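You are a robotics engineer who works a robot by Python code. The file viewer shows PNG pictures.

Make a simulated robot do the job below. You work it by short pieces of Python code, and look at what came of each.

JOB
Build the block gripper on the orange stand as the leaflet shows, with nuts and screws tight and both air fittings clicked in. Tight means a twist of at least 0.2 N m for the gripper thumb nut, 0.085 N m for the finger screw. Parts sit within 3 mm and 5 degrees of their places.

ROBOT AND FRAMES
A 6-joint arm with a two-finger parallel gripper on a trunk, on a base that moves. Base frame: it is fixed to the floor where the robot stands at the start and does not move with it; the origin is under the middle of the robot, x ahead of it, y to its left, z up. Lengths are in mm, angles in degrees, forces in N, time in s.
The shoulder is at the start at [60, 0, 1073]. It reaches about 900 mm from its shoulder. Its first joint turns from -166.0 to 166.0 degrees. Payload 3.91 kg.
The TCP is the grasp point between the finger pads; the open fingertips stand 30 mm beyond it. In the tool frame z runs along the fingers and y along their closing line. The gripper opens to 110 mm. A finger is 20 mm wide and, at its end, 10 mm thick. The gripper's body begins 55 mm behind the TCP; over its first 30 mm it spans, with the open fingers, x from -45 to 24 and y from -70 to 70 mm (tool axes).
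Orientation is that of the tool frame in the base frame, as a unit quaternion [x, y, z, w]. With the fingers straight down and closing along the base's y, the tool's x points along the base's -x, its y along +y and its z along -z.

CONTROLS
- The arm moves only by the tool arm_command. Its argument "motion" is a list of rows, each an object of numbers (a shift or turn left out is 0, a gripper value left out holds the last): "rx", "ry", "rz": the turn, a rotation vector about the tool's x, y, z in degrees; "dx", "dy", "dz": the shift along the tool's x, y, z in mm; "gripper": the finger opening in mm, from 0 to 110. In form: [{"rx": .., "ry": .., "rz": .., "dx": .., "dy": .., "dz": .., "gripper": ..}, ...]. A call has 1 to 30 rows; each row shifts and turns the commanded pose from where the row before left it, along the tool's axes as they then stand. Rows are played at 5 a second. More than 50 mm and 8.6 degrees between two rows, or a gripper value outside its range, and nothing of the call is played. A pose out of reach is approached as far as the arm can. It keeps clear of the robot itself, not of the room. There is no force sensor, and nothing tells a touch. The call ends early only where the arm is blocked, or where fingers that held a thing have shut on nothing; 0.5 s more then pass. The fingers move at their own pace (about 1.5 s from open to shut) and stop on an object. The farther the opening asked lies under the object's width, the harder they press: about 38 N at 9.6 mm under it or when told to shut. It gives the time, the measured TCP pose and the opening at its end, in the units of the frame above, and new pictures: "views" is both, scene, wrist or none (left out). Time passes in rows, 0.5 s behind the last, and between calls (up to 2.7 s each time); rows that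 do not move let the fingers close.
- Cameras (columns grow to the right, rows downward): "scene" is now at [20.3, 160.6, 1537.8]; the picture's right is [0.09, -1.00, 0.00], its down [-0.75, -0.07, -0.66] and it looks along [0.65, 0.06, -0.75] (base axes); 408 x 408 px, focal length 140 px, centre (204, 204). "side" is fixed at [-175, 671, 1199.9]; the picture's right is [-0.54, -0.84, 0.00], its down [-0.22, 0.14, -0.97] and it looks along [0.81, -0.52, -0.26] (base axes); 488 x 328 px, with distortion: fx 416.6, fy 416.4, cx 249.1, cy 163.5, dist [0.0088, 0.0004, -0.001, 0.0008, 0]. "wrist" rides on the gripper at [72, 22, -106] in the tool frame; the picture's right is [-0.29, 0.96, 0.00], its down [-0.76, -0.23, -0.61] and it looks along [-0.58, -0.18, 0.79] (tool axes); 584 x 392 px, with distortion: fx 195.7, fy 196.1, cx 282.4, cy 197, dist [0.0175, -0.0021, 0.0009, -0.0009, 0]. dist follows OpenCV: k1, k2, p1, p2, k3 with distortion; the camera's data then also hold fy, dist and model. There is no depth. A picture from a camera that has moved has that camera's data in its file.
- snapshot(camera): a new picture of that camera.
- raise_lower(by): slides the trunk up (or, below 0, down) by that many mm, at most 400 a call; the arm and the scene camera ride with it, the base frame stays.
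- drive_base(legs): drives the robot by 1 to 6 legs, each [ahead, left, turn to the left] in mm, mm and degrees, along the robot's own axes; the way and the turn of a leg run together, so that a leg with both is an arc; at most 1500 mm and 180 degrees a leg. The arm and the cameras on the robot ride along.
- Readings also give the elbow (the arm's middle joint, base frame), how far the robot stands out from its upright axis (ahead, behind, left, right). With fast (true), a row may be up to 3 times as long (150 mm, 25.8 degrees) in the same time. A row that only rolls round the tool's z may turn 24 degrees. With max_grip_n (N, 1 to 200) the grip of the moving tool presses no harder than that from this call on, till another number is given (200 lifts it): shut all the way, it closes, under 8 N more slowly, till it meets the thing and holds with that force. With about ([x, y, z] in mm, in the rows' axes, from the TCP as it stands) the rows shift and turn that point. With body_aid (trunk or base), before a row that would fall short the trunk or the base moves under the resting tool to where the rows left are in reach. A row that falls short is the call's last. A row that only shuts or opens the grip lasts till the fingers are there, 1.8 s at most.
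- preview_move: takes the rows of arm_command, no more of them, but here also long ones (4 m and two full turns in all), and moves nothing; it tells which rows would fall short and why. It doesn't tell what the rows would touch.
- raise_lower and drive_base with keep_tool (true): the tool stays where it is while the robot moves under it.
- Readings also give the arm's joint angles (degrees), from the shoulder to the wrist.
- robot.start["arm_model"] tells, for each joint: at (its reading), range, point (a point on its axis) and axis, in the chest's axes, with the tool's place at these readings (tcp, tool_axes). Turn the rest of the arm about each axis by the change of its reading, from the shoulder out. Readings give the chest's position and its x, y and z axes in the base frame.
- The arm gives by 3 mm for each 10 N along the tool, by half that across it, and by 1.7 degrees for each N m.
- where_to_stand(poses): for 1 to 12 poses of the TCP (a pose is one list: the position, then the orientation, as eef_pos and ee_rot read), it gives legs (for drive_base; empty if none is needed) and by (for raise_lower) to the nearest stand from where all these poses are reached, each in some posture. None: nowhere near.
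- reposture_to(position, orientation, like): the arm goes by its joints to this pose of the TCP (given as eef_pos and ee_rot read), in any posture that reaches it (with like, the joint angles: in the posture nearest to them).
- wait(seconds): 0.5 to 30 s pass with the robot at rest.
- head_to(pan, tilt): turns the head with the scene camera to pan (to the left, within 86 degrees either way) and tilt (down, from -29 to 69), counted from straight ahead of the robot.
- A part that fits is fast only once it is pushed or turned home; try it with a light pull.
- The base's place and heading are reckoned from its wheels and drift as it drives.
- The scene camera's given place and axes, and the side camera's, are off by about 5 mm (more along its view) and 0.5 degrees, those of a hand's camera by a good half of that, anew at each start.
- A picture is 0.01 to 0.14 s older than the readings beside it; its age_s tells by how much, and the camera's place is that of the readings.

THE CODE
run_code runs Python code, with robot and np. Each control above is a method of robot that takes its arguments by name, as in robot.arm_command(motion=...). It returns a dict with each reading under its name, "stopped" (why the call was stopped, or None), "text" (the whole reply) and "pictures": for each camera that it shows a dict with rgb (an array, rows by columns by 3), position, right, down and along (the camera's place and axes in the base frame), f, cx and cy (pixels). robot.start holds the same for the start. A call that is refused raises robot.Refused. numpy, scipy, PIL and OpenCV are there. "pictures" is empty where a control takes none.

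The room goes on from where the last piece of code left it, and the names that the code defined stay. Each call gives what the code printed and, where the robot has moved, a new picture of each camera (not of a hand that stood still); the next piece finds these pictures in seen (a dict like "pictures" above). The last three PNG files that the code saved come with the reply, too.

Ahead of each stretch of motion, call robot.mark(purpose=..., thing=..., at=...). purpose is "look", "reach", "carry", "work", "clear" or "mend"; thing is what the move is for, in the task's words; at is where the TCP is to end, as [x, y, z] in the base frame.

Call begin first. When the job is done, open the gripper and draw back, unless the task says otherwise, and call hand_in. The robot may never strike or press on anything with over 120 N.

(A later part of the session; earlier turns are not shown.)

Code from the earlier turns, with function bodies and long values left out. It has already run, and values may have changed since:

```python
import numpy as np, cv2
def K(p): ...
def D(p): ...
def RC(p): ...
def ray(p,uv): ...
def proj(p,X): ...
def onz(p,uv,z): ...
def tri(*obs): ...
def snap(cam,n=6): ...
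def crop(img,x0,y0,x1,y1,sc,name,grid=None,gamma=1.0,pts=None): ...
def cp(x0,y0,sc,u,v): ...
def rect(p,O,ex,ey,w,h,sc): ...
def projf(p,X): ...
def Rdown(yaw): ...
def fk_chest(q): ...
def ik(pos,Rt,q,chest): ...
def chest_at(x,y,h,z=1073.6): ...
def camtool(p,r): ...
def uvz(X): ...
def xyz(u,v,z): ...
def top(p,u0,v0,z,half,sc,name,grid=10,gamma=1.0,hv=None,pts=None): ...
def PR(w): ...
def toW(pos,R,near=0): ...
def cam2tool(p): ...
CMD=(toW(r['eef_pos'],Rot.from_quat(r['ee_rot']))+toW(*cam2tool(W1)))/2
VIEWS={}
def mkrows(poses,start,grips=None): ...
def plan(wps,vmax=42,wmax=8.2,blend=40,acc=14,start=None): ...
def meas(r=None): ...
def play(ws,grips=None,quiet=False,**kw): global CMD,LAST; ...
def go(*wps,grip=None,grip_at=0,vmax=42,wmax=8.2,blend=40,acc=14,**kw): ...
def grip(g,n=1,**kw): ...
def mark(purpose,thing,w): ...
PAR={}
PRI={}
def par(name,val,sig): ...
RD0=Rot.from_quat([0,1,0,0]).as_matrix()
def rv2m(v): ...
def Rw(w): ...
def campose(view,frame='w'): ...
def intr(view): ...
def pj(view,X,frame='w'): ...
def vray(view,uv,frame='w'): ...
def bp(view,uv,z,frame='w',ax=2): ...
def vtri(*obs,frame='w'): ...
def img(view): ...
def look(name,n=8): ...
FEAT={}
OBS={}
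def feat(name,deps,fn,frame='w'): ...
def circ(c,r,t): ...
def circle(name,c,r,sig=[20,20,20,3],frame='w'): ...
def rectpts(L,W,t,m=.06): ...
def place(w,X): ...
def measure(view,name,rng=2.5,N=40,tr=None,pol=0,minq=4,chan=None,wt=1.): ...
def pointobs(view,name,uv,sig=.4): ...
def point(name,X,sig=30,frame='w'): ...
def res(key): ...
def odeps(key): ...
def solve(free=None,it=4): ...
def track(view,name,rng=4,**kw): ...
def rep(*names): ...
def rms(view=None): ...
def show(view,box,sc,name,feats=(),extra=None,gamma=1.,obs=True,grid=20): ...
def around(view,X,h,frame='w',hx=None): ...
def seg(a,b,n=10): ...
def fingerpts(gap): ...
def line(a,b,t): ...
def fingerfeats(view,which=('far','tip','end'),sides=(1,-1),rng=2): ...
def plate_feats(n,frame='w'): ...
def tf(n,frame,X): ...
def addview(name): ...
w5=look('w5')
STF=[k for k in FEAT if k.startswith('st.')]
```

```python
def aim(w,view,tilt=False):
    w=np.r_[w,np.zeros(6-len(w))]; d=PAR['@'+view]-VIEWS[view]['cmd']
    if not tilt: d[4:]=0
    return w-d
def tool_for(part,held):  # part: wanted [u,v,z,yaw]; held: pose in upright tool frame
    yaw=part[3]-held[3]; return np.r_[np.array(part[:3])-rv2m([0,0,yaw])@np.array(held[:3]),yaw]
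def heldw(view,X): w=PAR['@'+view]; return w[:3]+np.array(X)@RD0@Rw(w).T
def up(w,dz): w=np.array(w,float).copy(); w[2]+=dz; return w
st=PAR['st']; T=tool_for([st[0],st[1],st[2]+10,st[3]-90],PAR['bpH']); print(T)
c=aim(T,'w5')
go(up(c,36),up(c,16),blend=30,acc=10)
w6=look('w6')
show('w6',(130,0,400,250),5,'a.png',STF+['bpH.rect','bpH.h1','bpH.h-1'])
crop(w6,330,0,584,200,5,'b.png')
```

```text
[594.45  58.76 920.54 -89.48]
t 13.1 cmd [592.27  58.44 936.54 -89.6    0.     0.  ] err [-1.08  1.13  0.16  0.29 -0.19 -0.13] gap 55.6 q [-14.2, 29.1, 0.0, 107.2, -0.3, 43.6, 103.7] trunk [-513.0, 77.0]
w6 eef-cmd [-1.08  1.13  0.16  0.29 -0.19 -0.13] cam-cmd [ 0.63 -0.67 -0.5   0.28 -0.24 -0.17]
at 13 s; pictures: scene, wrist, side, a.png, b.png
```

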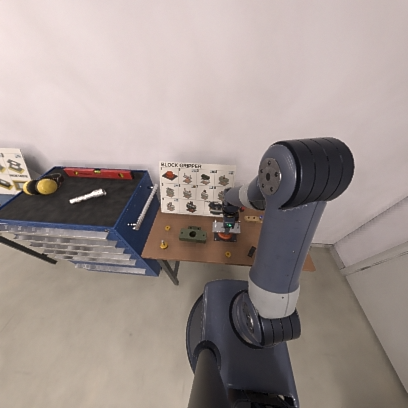

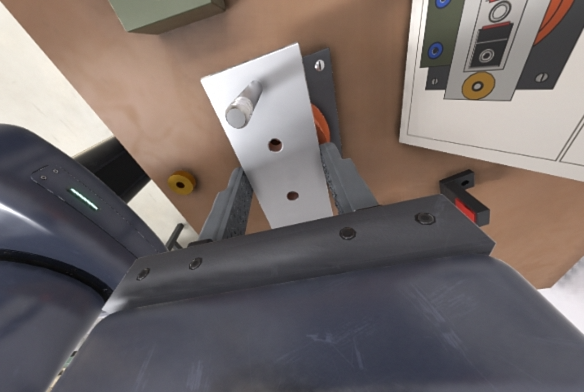

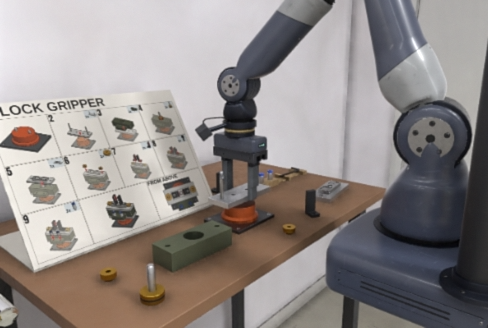

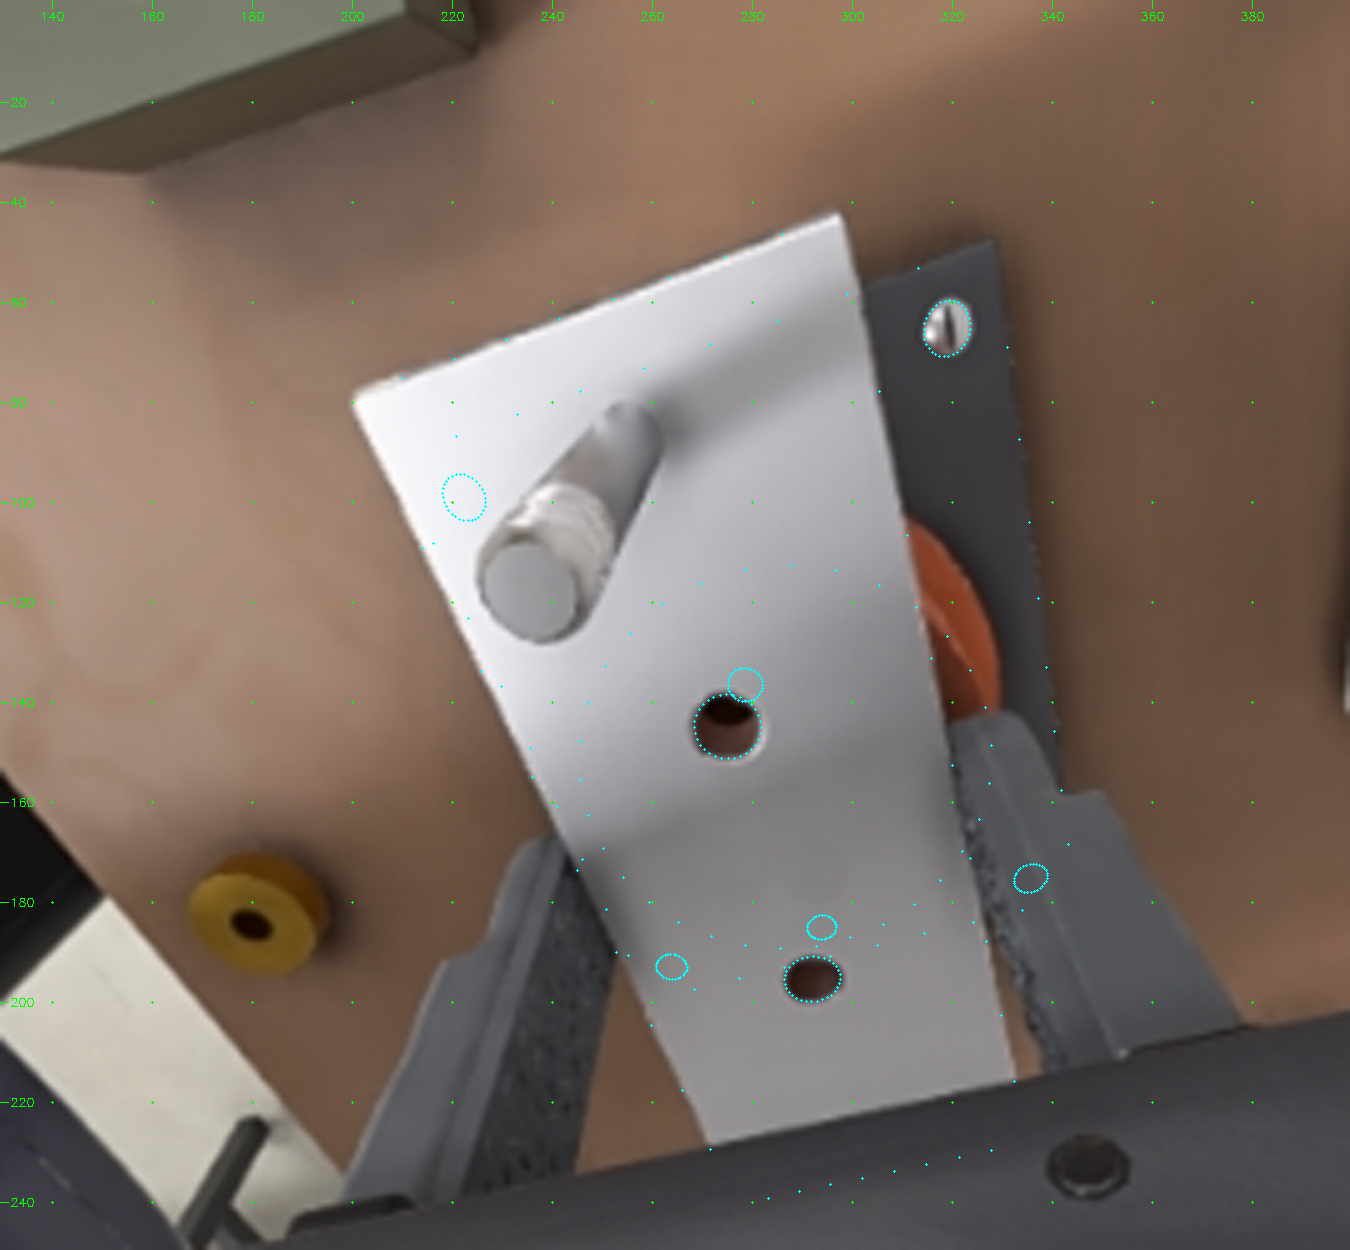

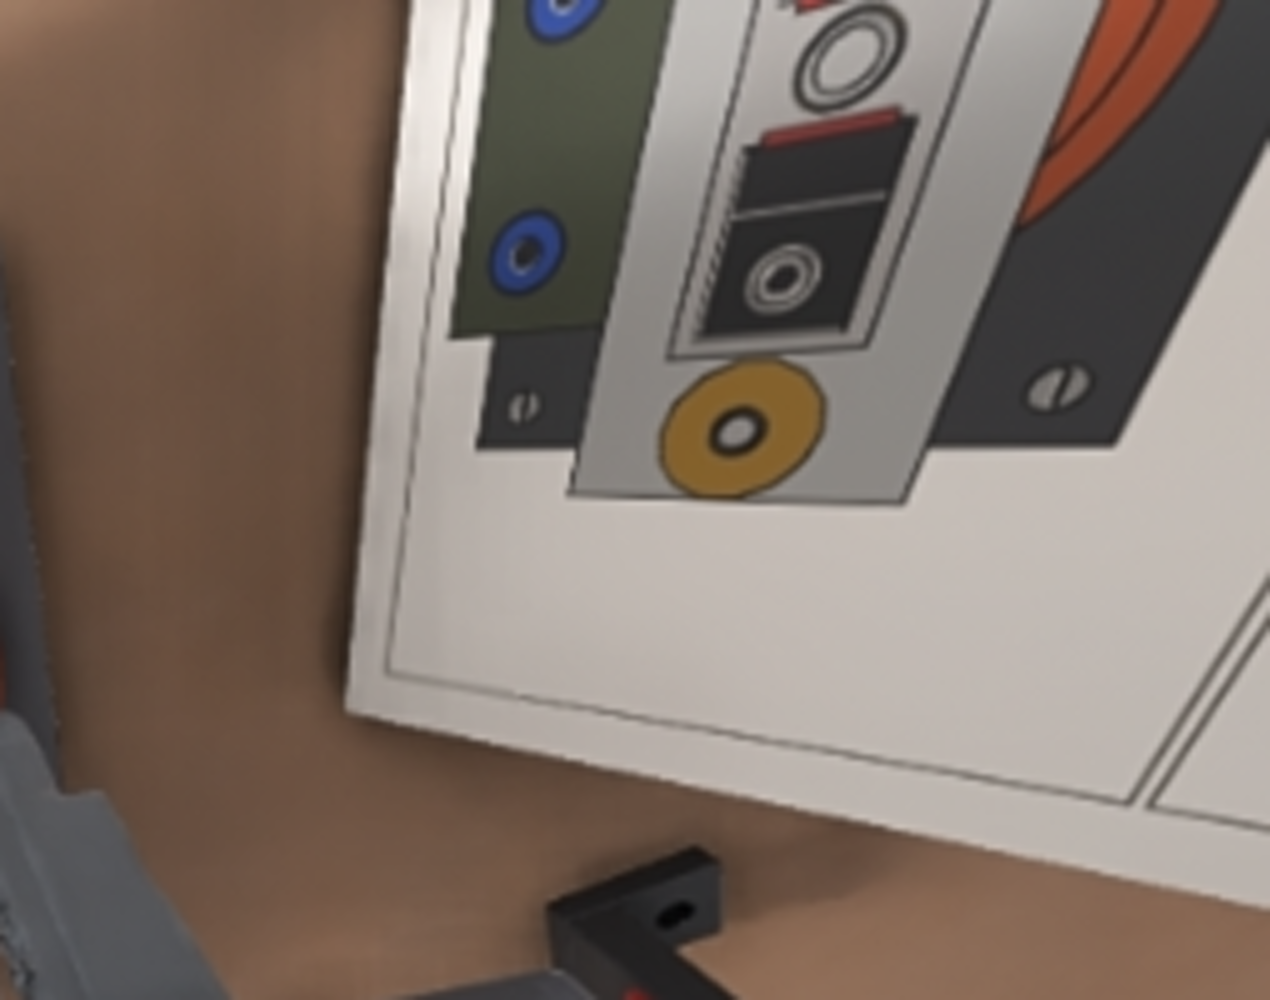

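```python
X,_=vtri(('w6',cp(130,0,5,252,925)),('w5',cp(60,0,4,168,571)),('w1',cp(150,0,3,442,72))); print(X,_)
par('nutdim',[13,4],[1,1])
def nutfeats(n,frame='w'):
    feat(n+'.o',[n,'nutdim'],lambda t:tf(n,frame,circ([0,0,0],PAR['nutdim'][0],t)),frame)
    feat(n+'.i',[n,'nutdim'],lambda t:tf(n,frame,circ([0,0,0],PAR['nutdim'][1],t)),frame)
par('nR',X,10); nutfeats('nR')
def farside(view,c,half=.25,frame='w'):
    o=campose(view,frame)[0]
    if frame=='t': o=o@RD0
    a=np.arctan2(c[1]-o[1],c[0]-o[0])/2/np.pi; return [(a-half,a+half)]
for rg in (2.5,1.5):
    track('w6','st.b11',rg,pol=-1,N=16,wt=.6); track('w6','st.rect',rg,tr=[(.09,.3)]); track('w6','st.top',1.2,N=80,tr=[(.0,.09)],pol=-1,wt=.5)
    for v in ('w1','w5','w6'):
        track(v,'nR.o',rg,tr=farside(v,X,.25 if v!='w1' else .5)); track(v,'nR.i',min(rg,2),pol=1,N=16)
    solve()
rep('mount','st','nR','nutdim','@w6','bpH'); rms('w6')
st=PAR['st']; T=tool_for([st[0],st[1],st[2]+10,st[3]-90],PAR['bpH']); print(T,T-PAR['@w6'][:4])
```

```text
[472.15  45.72 862.88] [array([-0.1,  0.1]), array([0.5, 0.2]), array([ 0.2, -0.2])]
mount [-2.13 -2.23  3.05  0.19 -0.02 -0.15 -0.6  -0.93] +- [0.25 0.22 0.45 0.09 0.09 0.03 0.26 0.29]
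st [594.55  57.93 887.59   0.49] +- [0.3  0.31 0.74 0.08]
nR [472.66  45.9  863.6 ] +- [0.44 0.35 0.78]
nutdim [12.84  4.09] +- [0.06 0.05]
@w6 [591.88  58.52 936.45 -89.4   -0.14  -0.11] +- [0.31 0.33 0.37 0.06 0.08 0.07]
bpH [  0.86  -0.04 -22.54  -0.1   -0.14  -1.07] +- [0.23 0.09 0.52 0.1  0.29 0.65]
{('w6', 'st.b11'): (0.18, 16), ('w6', 'st.rect'): (0.25, 8), ('w6', 'st.top'): (0.51, 3), ('w6', 'nR.o'): (0.18, 20), ('w6', 'nR.i'): (0.15, 16)}
[594.58  58.79 920.12 -89.41] [  2.69   0.27 -16.32  -0.01]
at 13 s; pictures: none, as the robot has not moved
```

```python
c=aim(T,'w6'); go(up(c,13.5))
w7=look('w7')
def loc(view,specs,rngs=(2.5,1.5),free=()):
    for rg in rngs:
        for n,kw in specs: track(view,n,rg,**kw)
        solve(['@'+view]+list(free))
    print(view,'true-cmd',PAR['@'+view]-VIEWS[view]['cmd']); rms(view)
SP=[('st.b11',dict(pol=-1,N=16,wt=.6)),('st.rect',dict(tr=[(.09,.3)])),('nR.o',dict(tr=farside('w7',PAR['nR']))),('nR.i',dict(pol=1,N=16))]
loc('w7',SP); print(T-PAR['@w7'][:4])
```

```text
t 13.5 cmd [594.97  58.71 933.72 -89.61   0.     0.  ] err [-0.74  1.16  0.78  0.3  -0.19 -0.13] gap 55.6 q [-14.0, 29.8, 0.0, 106.8, -0.3, 43.3, 103.6] trunk [-513.0, 77.0]
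w7 eef-cmd [-0.74  1.16  0.78  0.3  -0.19 -0.13] cam-cmd [ 0.77 -0.56  0.46  0.37 -0.29  0.02]
w7 true-cmd [ 0.19 -0.03 -0.05  0.21 -0.18 -0.07]
{('w7', 'st.b11'): (0.21, 16), ('w7', 'st.rect'): (0.86, 8), ('w7', 'nR.o'): (0.23, 20), ('w7', 'nR.i'): (0.11, 16)}
[ -0.58   0.11 -13.54  -0.01]
at 14 s; pictures: scene, wrist, side
```

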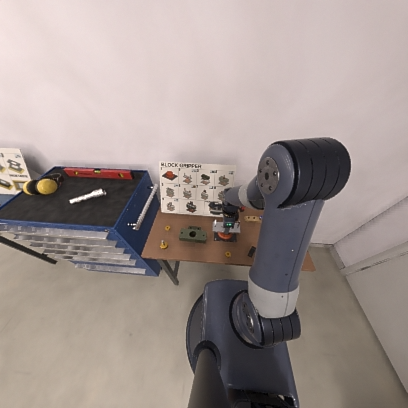

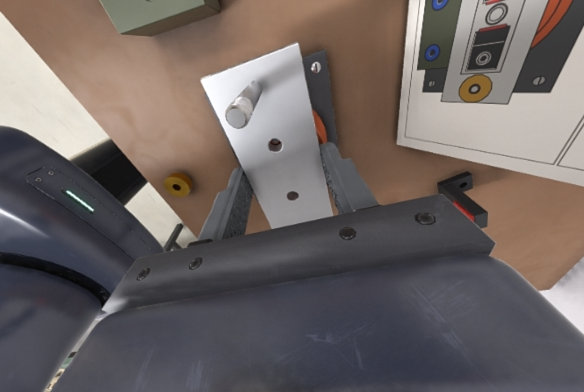

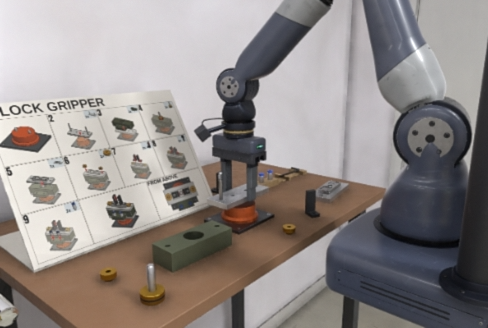

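```python
c=aim(T,'w7'); go(up(c,9),up(c,-1),vmax=5,acc=4,blend=3)
w8=look('w8')
loc('w8',SP); print(T-PAR['@w8'][:4])
show('w8',(160,20,380,240),5,'a.png',['st.b11','st.pin1','st.pin-1','bpH.rect','nR.i'])
show('w8.s',(195,150,285,240),10,'b.png')
```

```text
t 14.5 cmd [594.39  58.82 919.18 -89.62   0.     0.  ] err [ 0.05  0.04  4.12  0.22 -0.07  0.09] gap 55.6 q [-13.9, 31.4, 0.0, 107.1, 0.0, 41.6, 103.2] trunk [-513.0, 77.0]
w8 eef-cmd [ 0.05  0.04  4.12  0.22 -0.07  0.09] cam-cmd [ 0.29 -0.5   3.33  0.37 -0.14  0.06]
w8 true-cmd [ 0.56 -0.55  3.49  0.21 -0.09  0.11]
{('w8', 'st.b11'): (0.21, 16), ('w8', 'st.rect'): (0.51, 8), ('w8', 'nR.o'): (0.24, 20), ('w8', 'nR.i'): (0.1, 16)}
[-0.37  0.52 -2.55 -0.01]
at 15 s; pictures: scene, wrist, side, a.png, b.png
```

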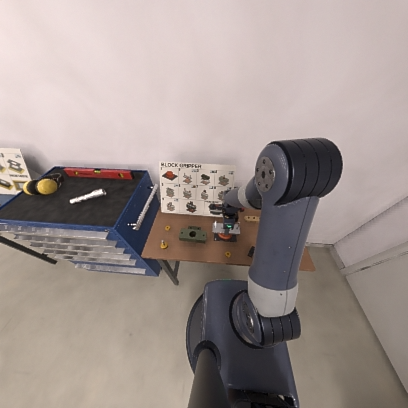

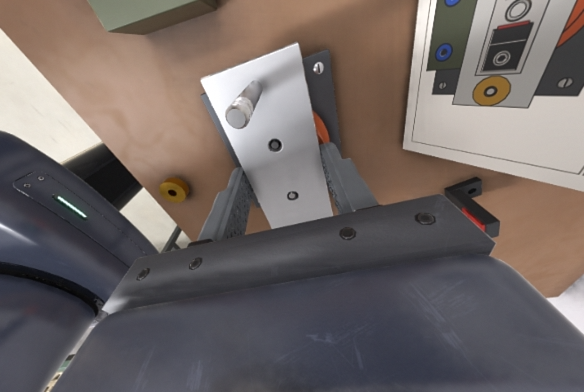

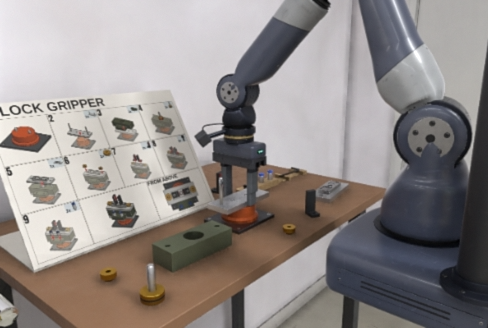

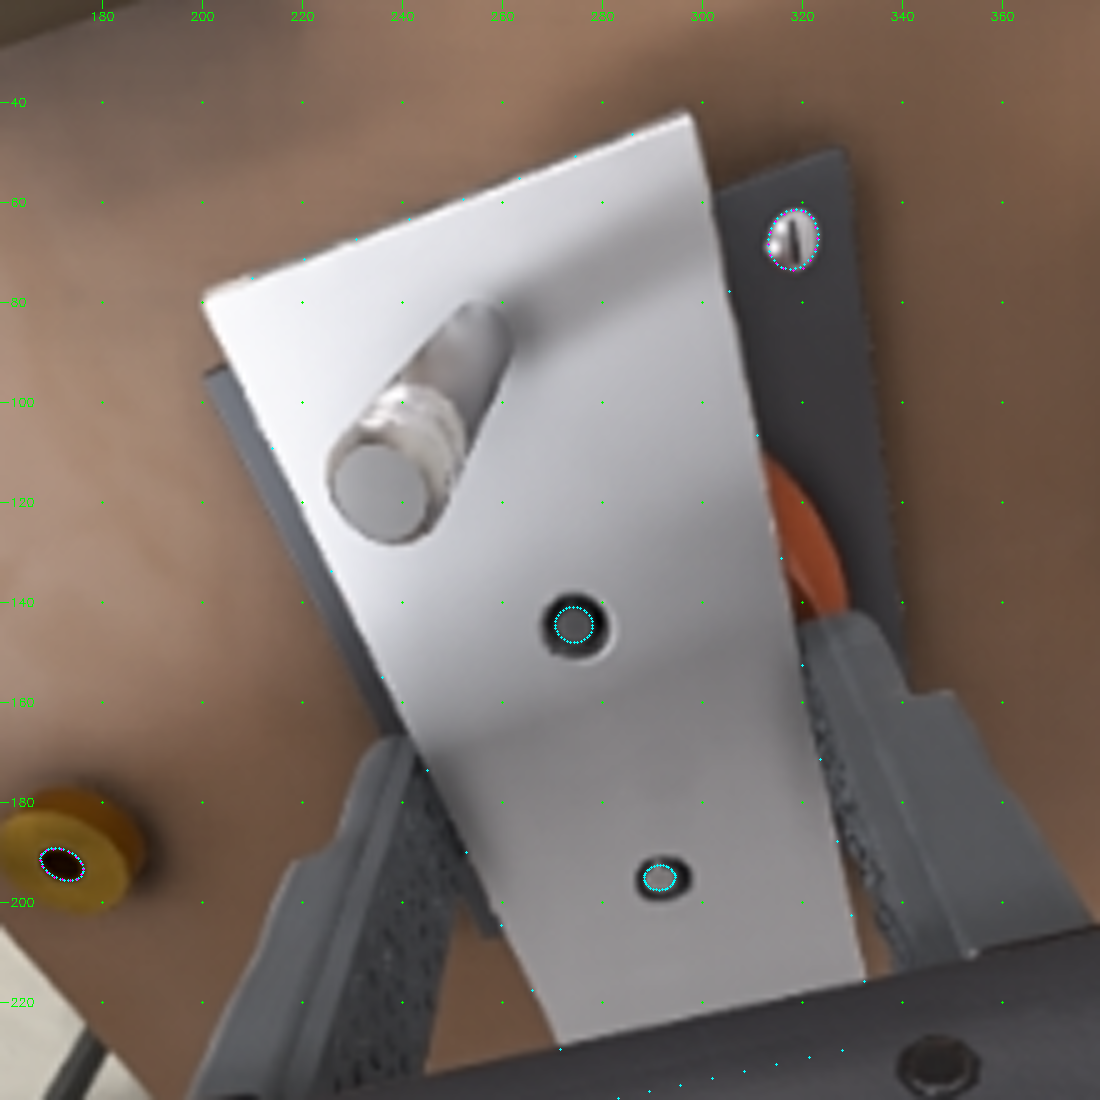

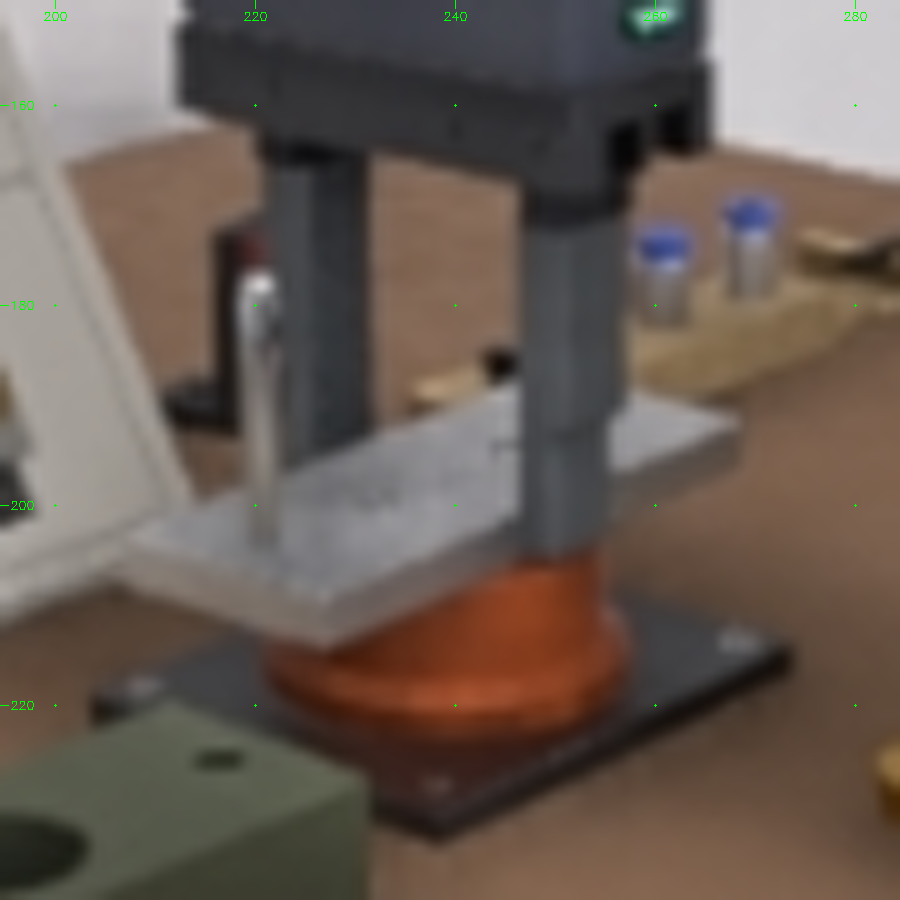

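```python
mark('clear','base plate with studs',up(CMD,4))
play([up(CMD,3),up(CMD,4)],[78,None])
w9=look('w9')
par('bpS',[594.6,57.9,900,-89.5],[1,1,2,1]); plate_feats('bpS')
SP9=SP+[('bpS.rect',dict(tr=[(.42,.83)])),('bpS.h1',dict(pol=1,N=20)),('bpS.h-1',dict(pol=1,N=20))]
loc('w9',SP9,free=['bpS']); rep('bpS')
par('stud',[56,55,3.2],[3,10,1])
def studfeats(n,fr):
    for s in (1,-1): feat(n+'.s%d'%s,[n,'stud'],lambda t,s=s:tf(n,fr,circ([s*PAR['stud'][0],0,PAR['stud'][1]],PAR['stud'][2],t)),fr)
studfeats('bp','w'); studfeats('bpS','w')
print(vtri(('w3',cp(190,0,5,269,482)),('w4',cp(170,0,5,331,590)),('w2',cp(190,125,7,917,292)),('w2.s',(221,157.8))))
print(bp('w9',cp(160,20,5,382,491),594.1,ax=0))
# body
par('bd',[553,230,884,-92.3],[10,10,3,5]); par('bddim',[140,56,56,4.6,18.5],[.5,.5,1,1,2]); par('bddim2',[20,42,-12,4.5,72,54],[2,3,6,1,3,3])
def bodyfeats(n,fr='w'):
    d=lambda:PAR['bddim']; e=lambda:PAR['bddim2']
    feat(n+'.rect',[n,'bddim'],lambda t:tf(n,fr,rectpts(*d()[:2],t)),fr)
    feat(n+'.bore',[n,'bddim'],lambda t:tf(n,fr,circ([0,0,0],d()[4],t)),fr)
    feat(n+'.blk',[n,'bddim2'],lambda t:tf(n,fr,rectpts(e()[4],e()[5]-28,t)+[0,(e()[5]+28)/2,e()[2]]),fr)
    for s in (1,-1):
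        feat(n+'.h%d'%s,[n,'bddim'],lambda t,s=s:tf(n,fr,circ([s*d()[2],0,0],d()[3],t)),fr)
        feat(n+'.p%d'%s,[n,'bddim2'],lambda t,s=s:tf(n,fr,circ([s*e()[0],e()[1],e()[2]],e()[3],t)),fr)
    return [n+x for x in('.rect','.bore','.blk','.h1','.h-1','.p1','.p-1')]
BF=bodyfeats('bd')
for rg in (3,1.5):
    track('w1','bd.bore',rg,pol=1); solve(['bd'])
    track('w1','bd.rect',min(rg,2),tr=[(0,.3),(.45,1)]); track('w1','bd.blk',rg,tr=[(.05,.65)])
    for n in BF[3:]: track('w1',n,rg,pol=1,N=16)
    solve()
rep('bd','bddim','bddim2','bpS','st')
show('w1',(360,0,490,100),9,'a.png',BF)
show('w9.s',(140,210,245,280),10,'b.png',BF)
```

```text
t 15.1 cmd [594.39  58.82 923.18 -89.62   0.     0.  ] err [-0.52 -0.09  0.52 -0.26  0.03  0.16] gap 77.5 q [-13.8, 31.3, 0.0, 107.1, 0.1, 41.8, 103.5] trunk [-513.0, 77.0]
w9 eef-cmd [-0.52 -0.09  0.52 -0.26  0.03  0.16] cam-cmd [ 0.87  0.39 -0.11 -0.23 -0.08  0.17]
w9 true-cmd [-0.11 -0.78 -0.14 -0.22 -0.03  0.14]
{('w9', 'st.b11'): (0.28, 16), ('w9', 'st.rect'): (0.37, 8), ('w9', 'nR.o'): (0.27, 20), ('w9', 'nR.i'): (0.12, 16), ('w9', 'bpS.rect'): (0.26, 16), ('w9', 'bpS.h1'): (0.2, 20), ('w9', 'bpS.h-1'): (0.23, 20)}
bpS [594.52  57.42 900.13 -89.46] +- [0.11 0.08 0.19 0.08]
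(array([ 820.52, -133.25,  912.9 ]), [array([ 0.8, -0.6]), array([ 1.5, -7.8]), array([-0.7,  2.7]), array([0.3, 0.2])])
[594.1  114.64 959.21]
bd [553.73 228.55 885.51 -92.59] +- [0.47 0.76 1.48 0.1 ]
bddim [139.39  57.32  56.84   4.56  18.68] +- [0.43 0.34 0.21 0.06 0.11]
bddim2 [ 20.91  46.14 -17.58   4.24  71.45  59.32] +- [0.13 0.21 0.27 0.07 0.4  0.29]
bpS [594.49  57.77 900.11 -89.44] +- [0.23 0.3  0.54 0.1 ]
st [594.46  58.17 887.35   0.49] +- [0.22 0.24 0.63 0.07]
at 15 s; pictures: scene, wrist, side, a.png, b.png
```

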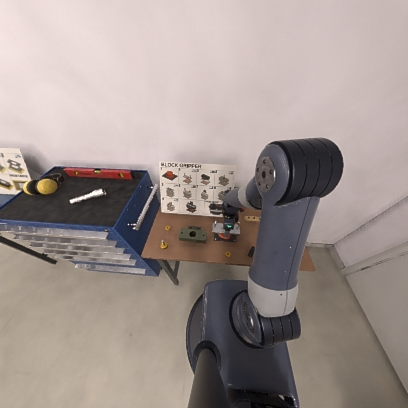

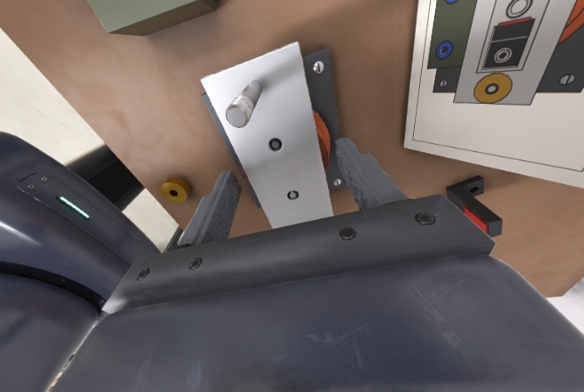

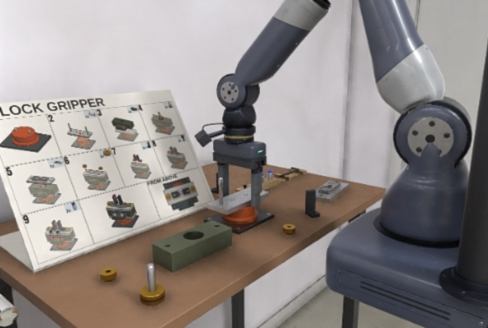

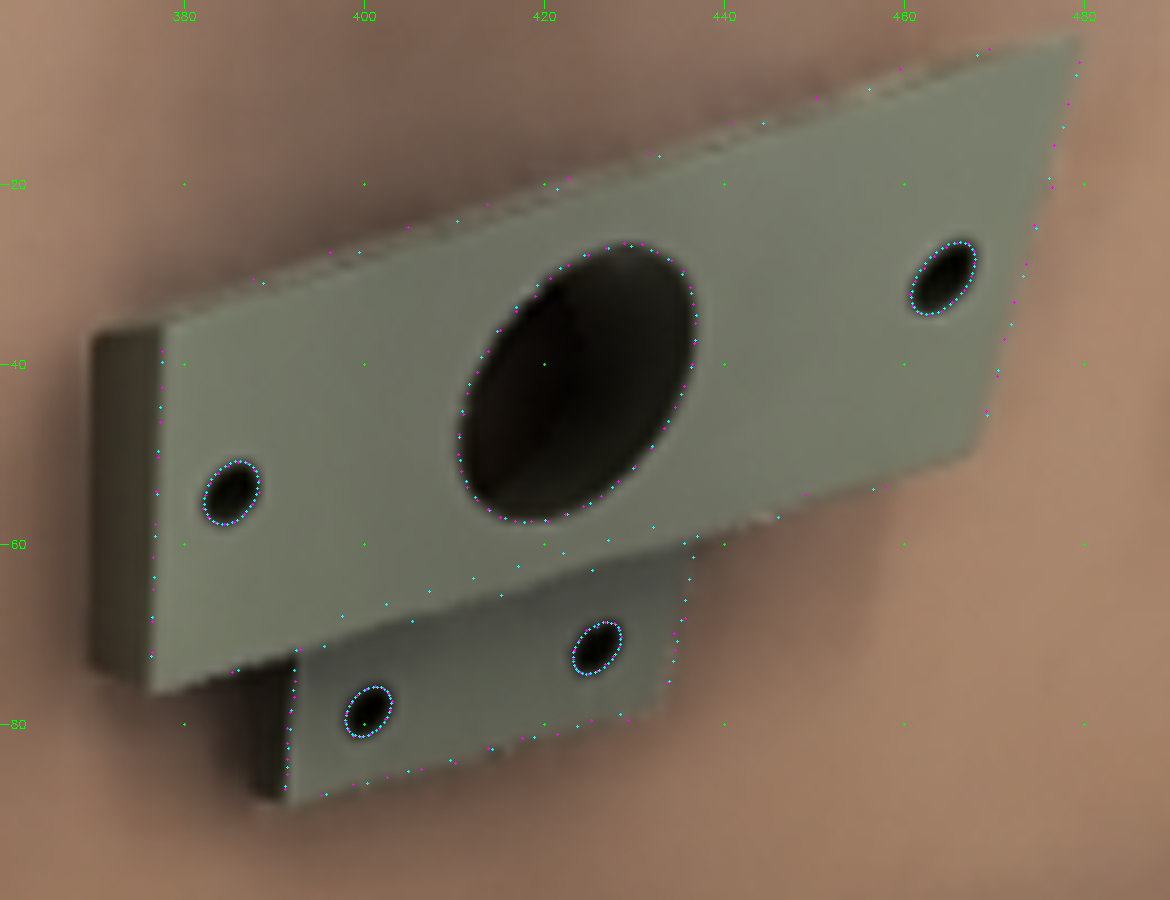

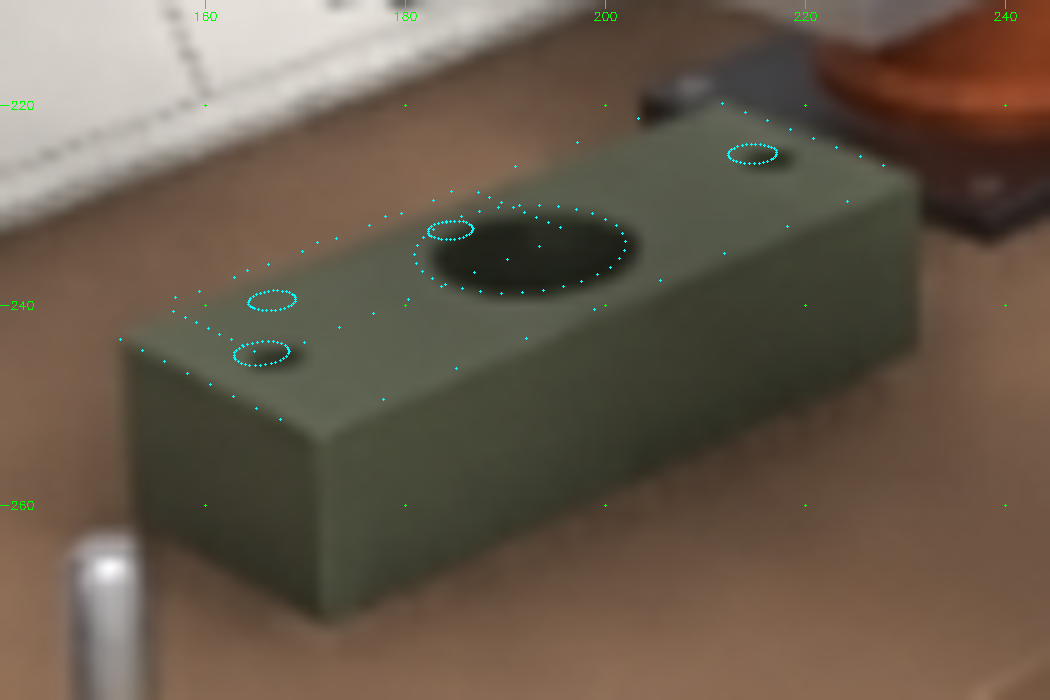

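```python
# side camera calibration from fixed things
for rg in (3,1.5):
    for n in ('bd.bore','bd.h1','bd.h-1'): track('w4.s',n,rg,pol=1,N=20)
    track('w2.s','rack',rg,tr=[(.1,.5)],pol=-1); track('w2.s','bp.rect',rg,tr=[(.75,1.1)],pol=-1)
    solve(['sidec'])
rep('sidec'); rms('w4.s'); rms('w2.s')
OBS.pop(('w1','bd.rect'))
b=PAR['bd']; mark('reach','green body',[b[0],b[1],902])
go([593,70,955,-89.7],[578,150,962,-91],[b[0],b[1],952,b[3]],[b[0],b[1],935,b[3]],blend=35)
w10=look('w10')
for rg in (3,1.5):
    track('w10','bd.bore',rg,pol=1); solve(['bd'])
    track('w10','bd.rect',min(rg,2),tr=[(.45,.95)]); track('w10','bd.blk',rg,tr=[(.45,.75)])
    for n in ('bd.h1','bd.h-1','bd.p-1'): track('w10',n,rg,pol=1,N=16)
    solve()
rep('bd','bddim','bddim2','mount','@w10'); rms('w10')
show('w10',(170,0,400,240),5,'a.png',BF)
crop(w10,370,0,584,260,4,'b.png')
```

```text
sidec [-4.41 -3.3   3.34 -0.1  -0.64 -0.19] +- [2.27 1.08 1.55 0.05 0.08 0.12]
{('w4.s', 'bd.bore'): (0.19, 20), ('w4.s', 'bd.h1'): (0.16, 20), ('w4.s', 'bd.h-1'): (0.14, 20)}
{('w2.s', 'rack'): (0.23, 14), ('w2.s', 'bp.rect'): (0.18, 12)}
t 17.1 cmd [553.73 228.55 935.   -92.59   0.     0.  ] err [-0.88  0.3  -0.3   0.   -0.02 -0.16] gap 77.5 q [-39.5, 33.9, 0.0, 99.1, -0.1, 46.9, 132.1] trunk [-513.0, 77.0]
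w10 eef-cmd [-0.88  0.3  -0.3   0.   -0.02 -0.16] cam-cmd [ 0.08 -0.43  0.24 -0.02 -0.03 -0.  ]
bd [553.8  228.99 884.48 -92.61] +- [0.33 0.36 0.65 0.1 ]
bddim [140.    55.28  56.92   4.53  18.59] +- [0.5  0.43 0.14 0.06 0.09]
bddim2 [ 20.94  46.16 -17.65   4.24  71.55  59.38] +- [0.11 0.15 0.28 0.07 0.35 0.23]
mount [-2.02 -2.25  2.94  0.13 -0.03 -0.16 -0.72 -0.77] +- [0.24 0.21 0.43 0.08 0.08 0.03 0.24 0.27]
@w10 [554.01 228.52 935.34 -92.57  -0.03  -0.07] +- [0.34 0.42 0.43 0.08 0.08 0.08]
{('w10', 'bd.rect'): (0.16, 4), ('w10', 'bd.h1'): (0.69, 4), ('w10', 'bd.bore'): (0.33, 2)}
at 17 s; pictures: scene, wrist, side, a.png, b.png
```

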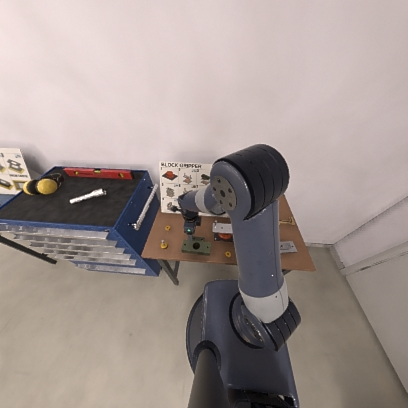

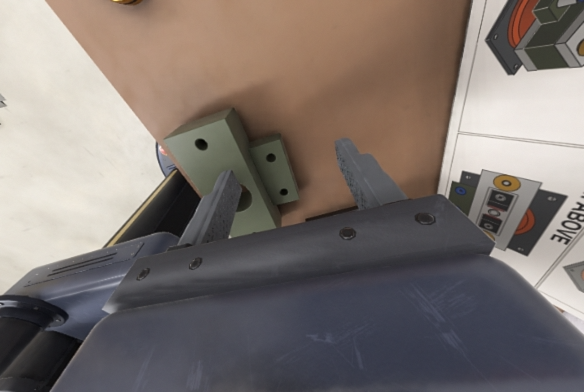

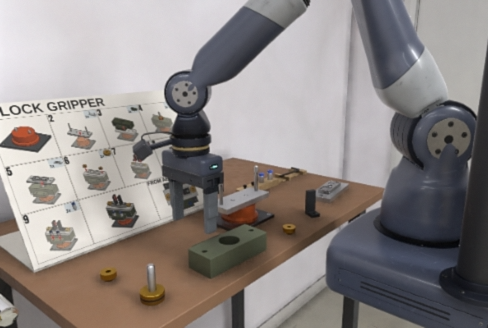

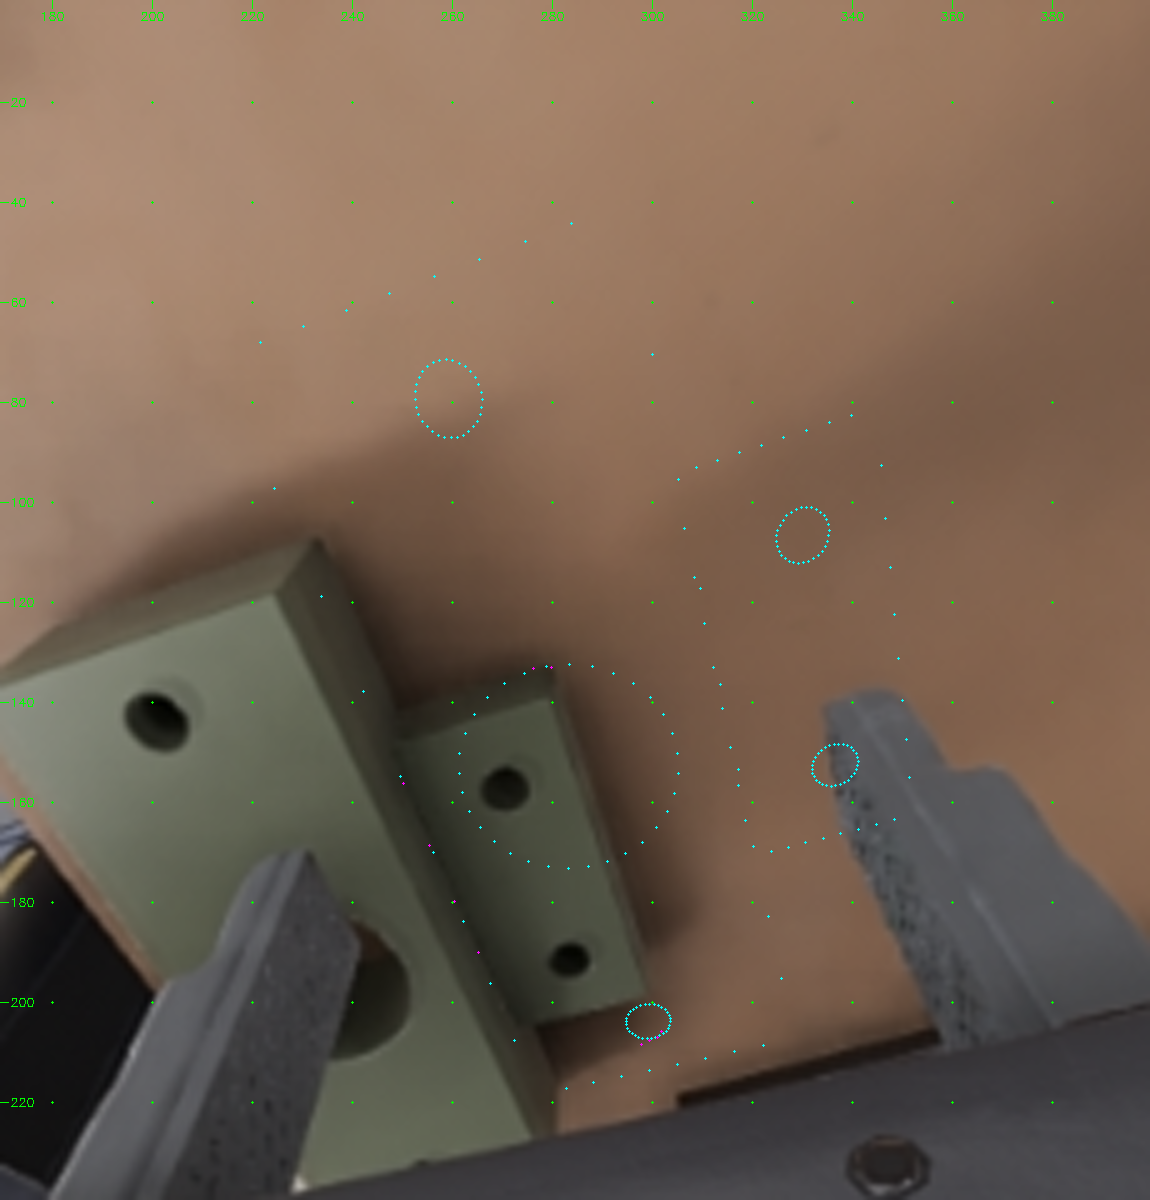

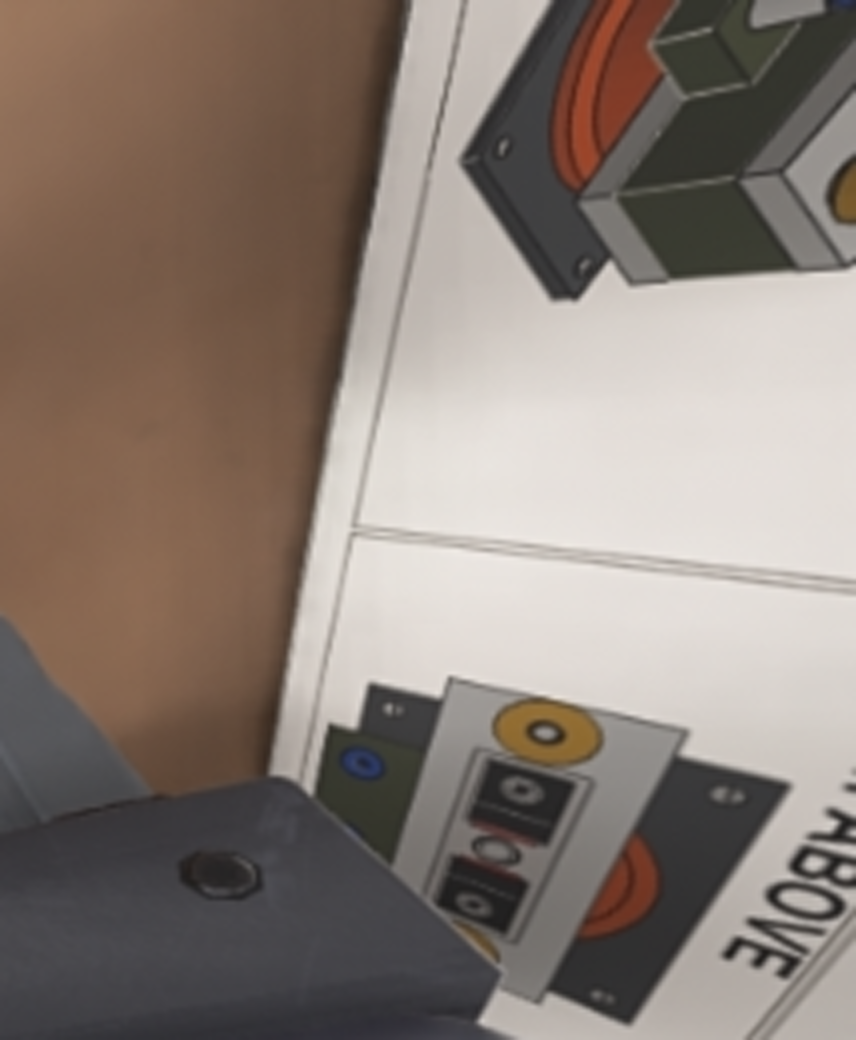

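```python
for k in [k for k in OBS if k[0]=='w10']: OBS.pop(k)
addview('w10')
h=bp('w10',cp(170,0,5,157,722),885.5); p1=bp('w10',cp(170,0,5,505,789),868); p2=bp('w10',cp(170,0,5,569,959),868); print(h,p1,p2)
h2=bp('w10.s',(251,231),885.5); print(h2)
yaw=np.degrees(np.arctan2(*(p2-p1)[[1,0]])); c=h+rv2m([0,0,yaw])@[57,0,0]
par('bd2',[c[0],c[1],885.5,yaw],[10,10,1.5,5]); BF2=bodyfeats('bd2')
for rg in (3,1.5):
    for n in ('bd2.h-1','bd2.p-1','bd2.p1'): track('w10',n,rg,pol=1,N=16)
    track('w10','bd2.bore',rg,pol=1,tr=[(.05,.3)]); track('w10.s','bd2.bore',rg,pol=1)
    solve(['bd2'])
    track('w10','bd2.rect',min(rg,1.5),tr=[(.35,.85)])
    solve()
rep('bd','bd2','bddim','bddim2','@w10'); rms('w10')
show('w10',(140,90,340,250),6,'a.png',BF2)
d=np.abs(img('w10.s').astype(int)-img('w9.s').astype(int)).clip(0,85).astype(np.uint8)*3
crop(np.vstack([img('w9.s')[150:320,80:380],img('w10.s')[150:320,80:380]]),0,0,300,340,4,'b.png')
crop(d,80,150,380,320,4,'c.png')
```

```text
[493.36 260.25 885.5 ] [538.36 222.84 868.  ] [536.76 181.34 868.  ]
[483.61 151.23 885.5 ]
bd [553.97 229.22 884.87 -92.57] +- [0.36 0.37 0.59 0.1 ]
bd2 [491.17 202.93 885.   -91.93] +- [0.43 0.49 0.63 0.14]
bddim [139.32  55.13  57.1    4.75  18.63] +- [0.3  0.21 0.12 0.04 0.07]
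bddim2 [ 20.98  46.19 -17.91   4.36  71.66  59.43] +- [0.07 0.12 0.2  0.04 0.35 0.22]
@w10 [553.3  228.54 934.68 -92.59  -0.03  -0.08] +- [0.43 0.46 0.42 0.08 0.08 0.08]
{('w10', 'bd2.h-1'): (0.28, 16), ('w10', 'bd2.p-1'): (0.19, 16), ('w10', 'bd2.p1'): (0.13, 16), ('w10', 'bd2.bore'): (0.12, 10), ('w10', 'bd2.rect'): (0.15, 19)}
at 17 s; pictures: a.png, b.png, c.png
```

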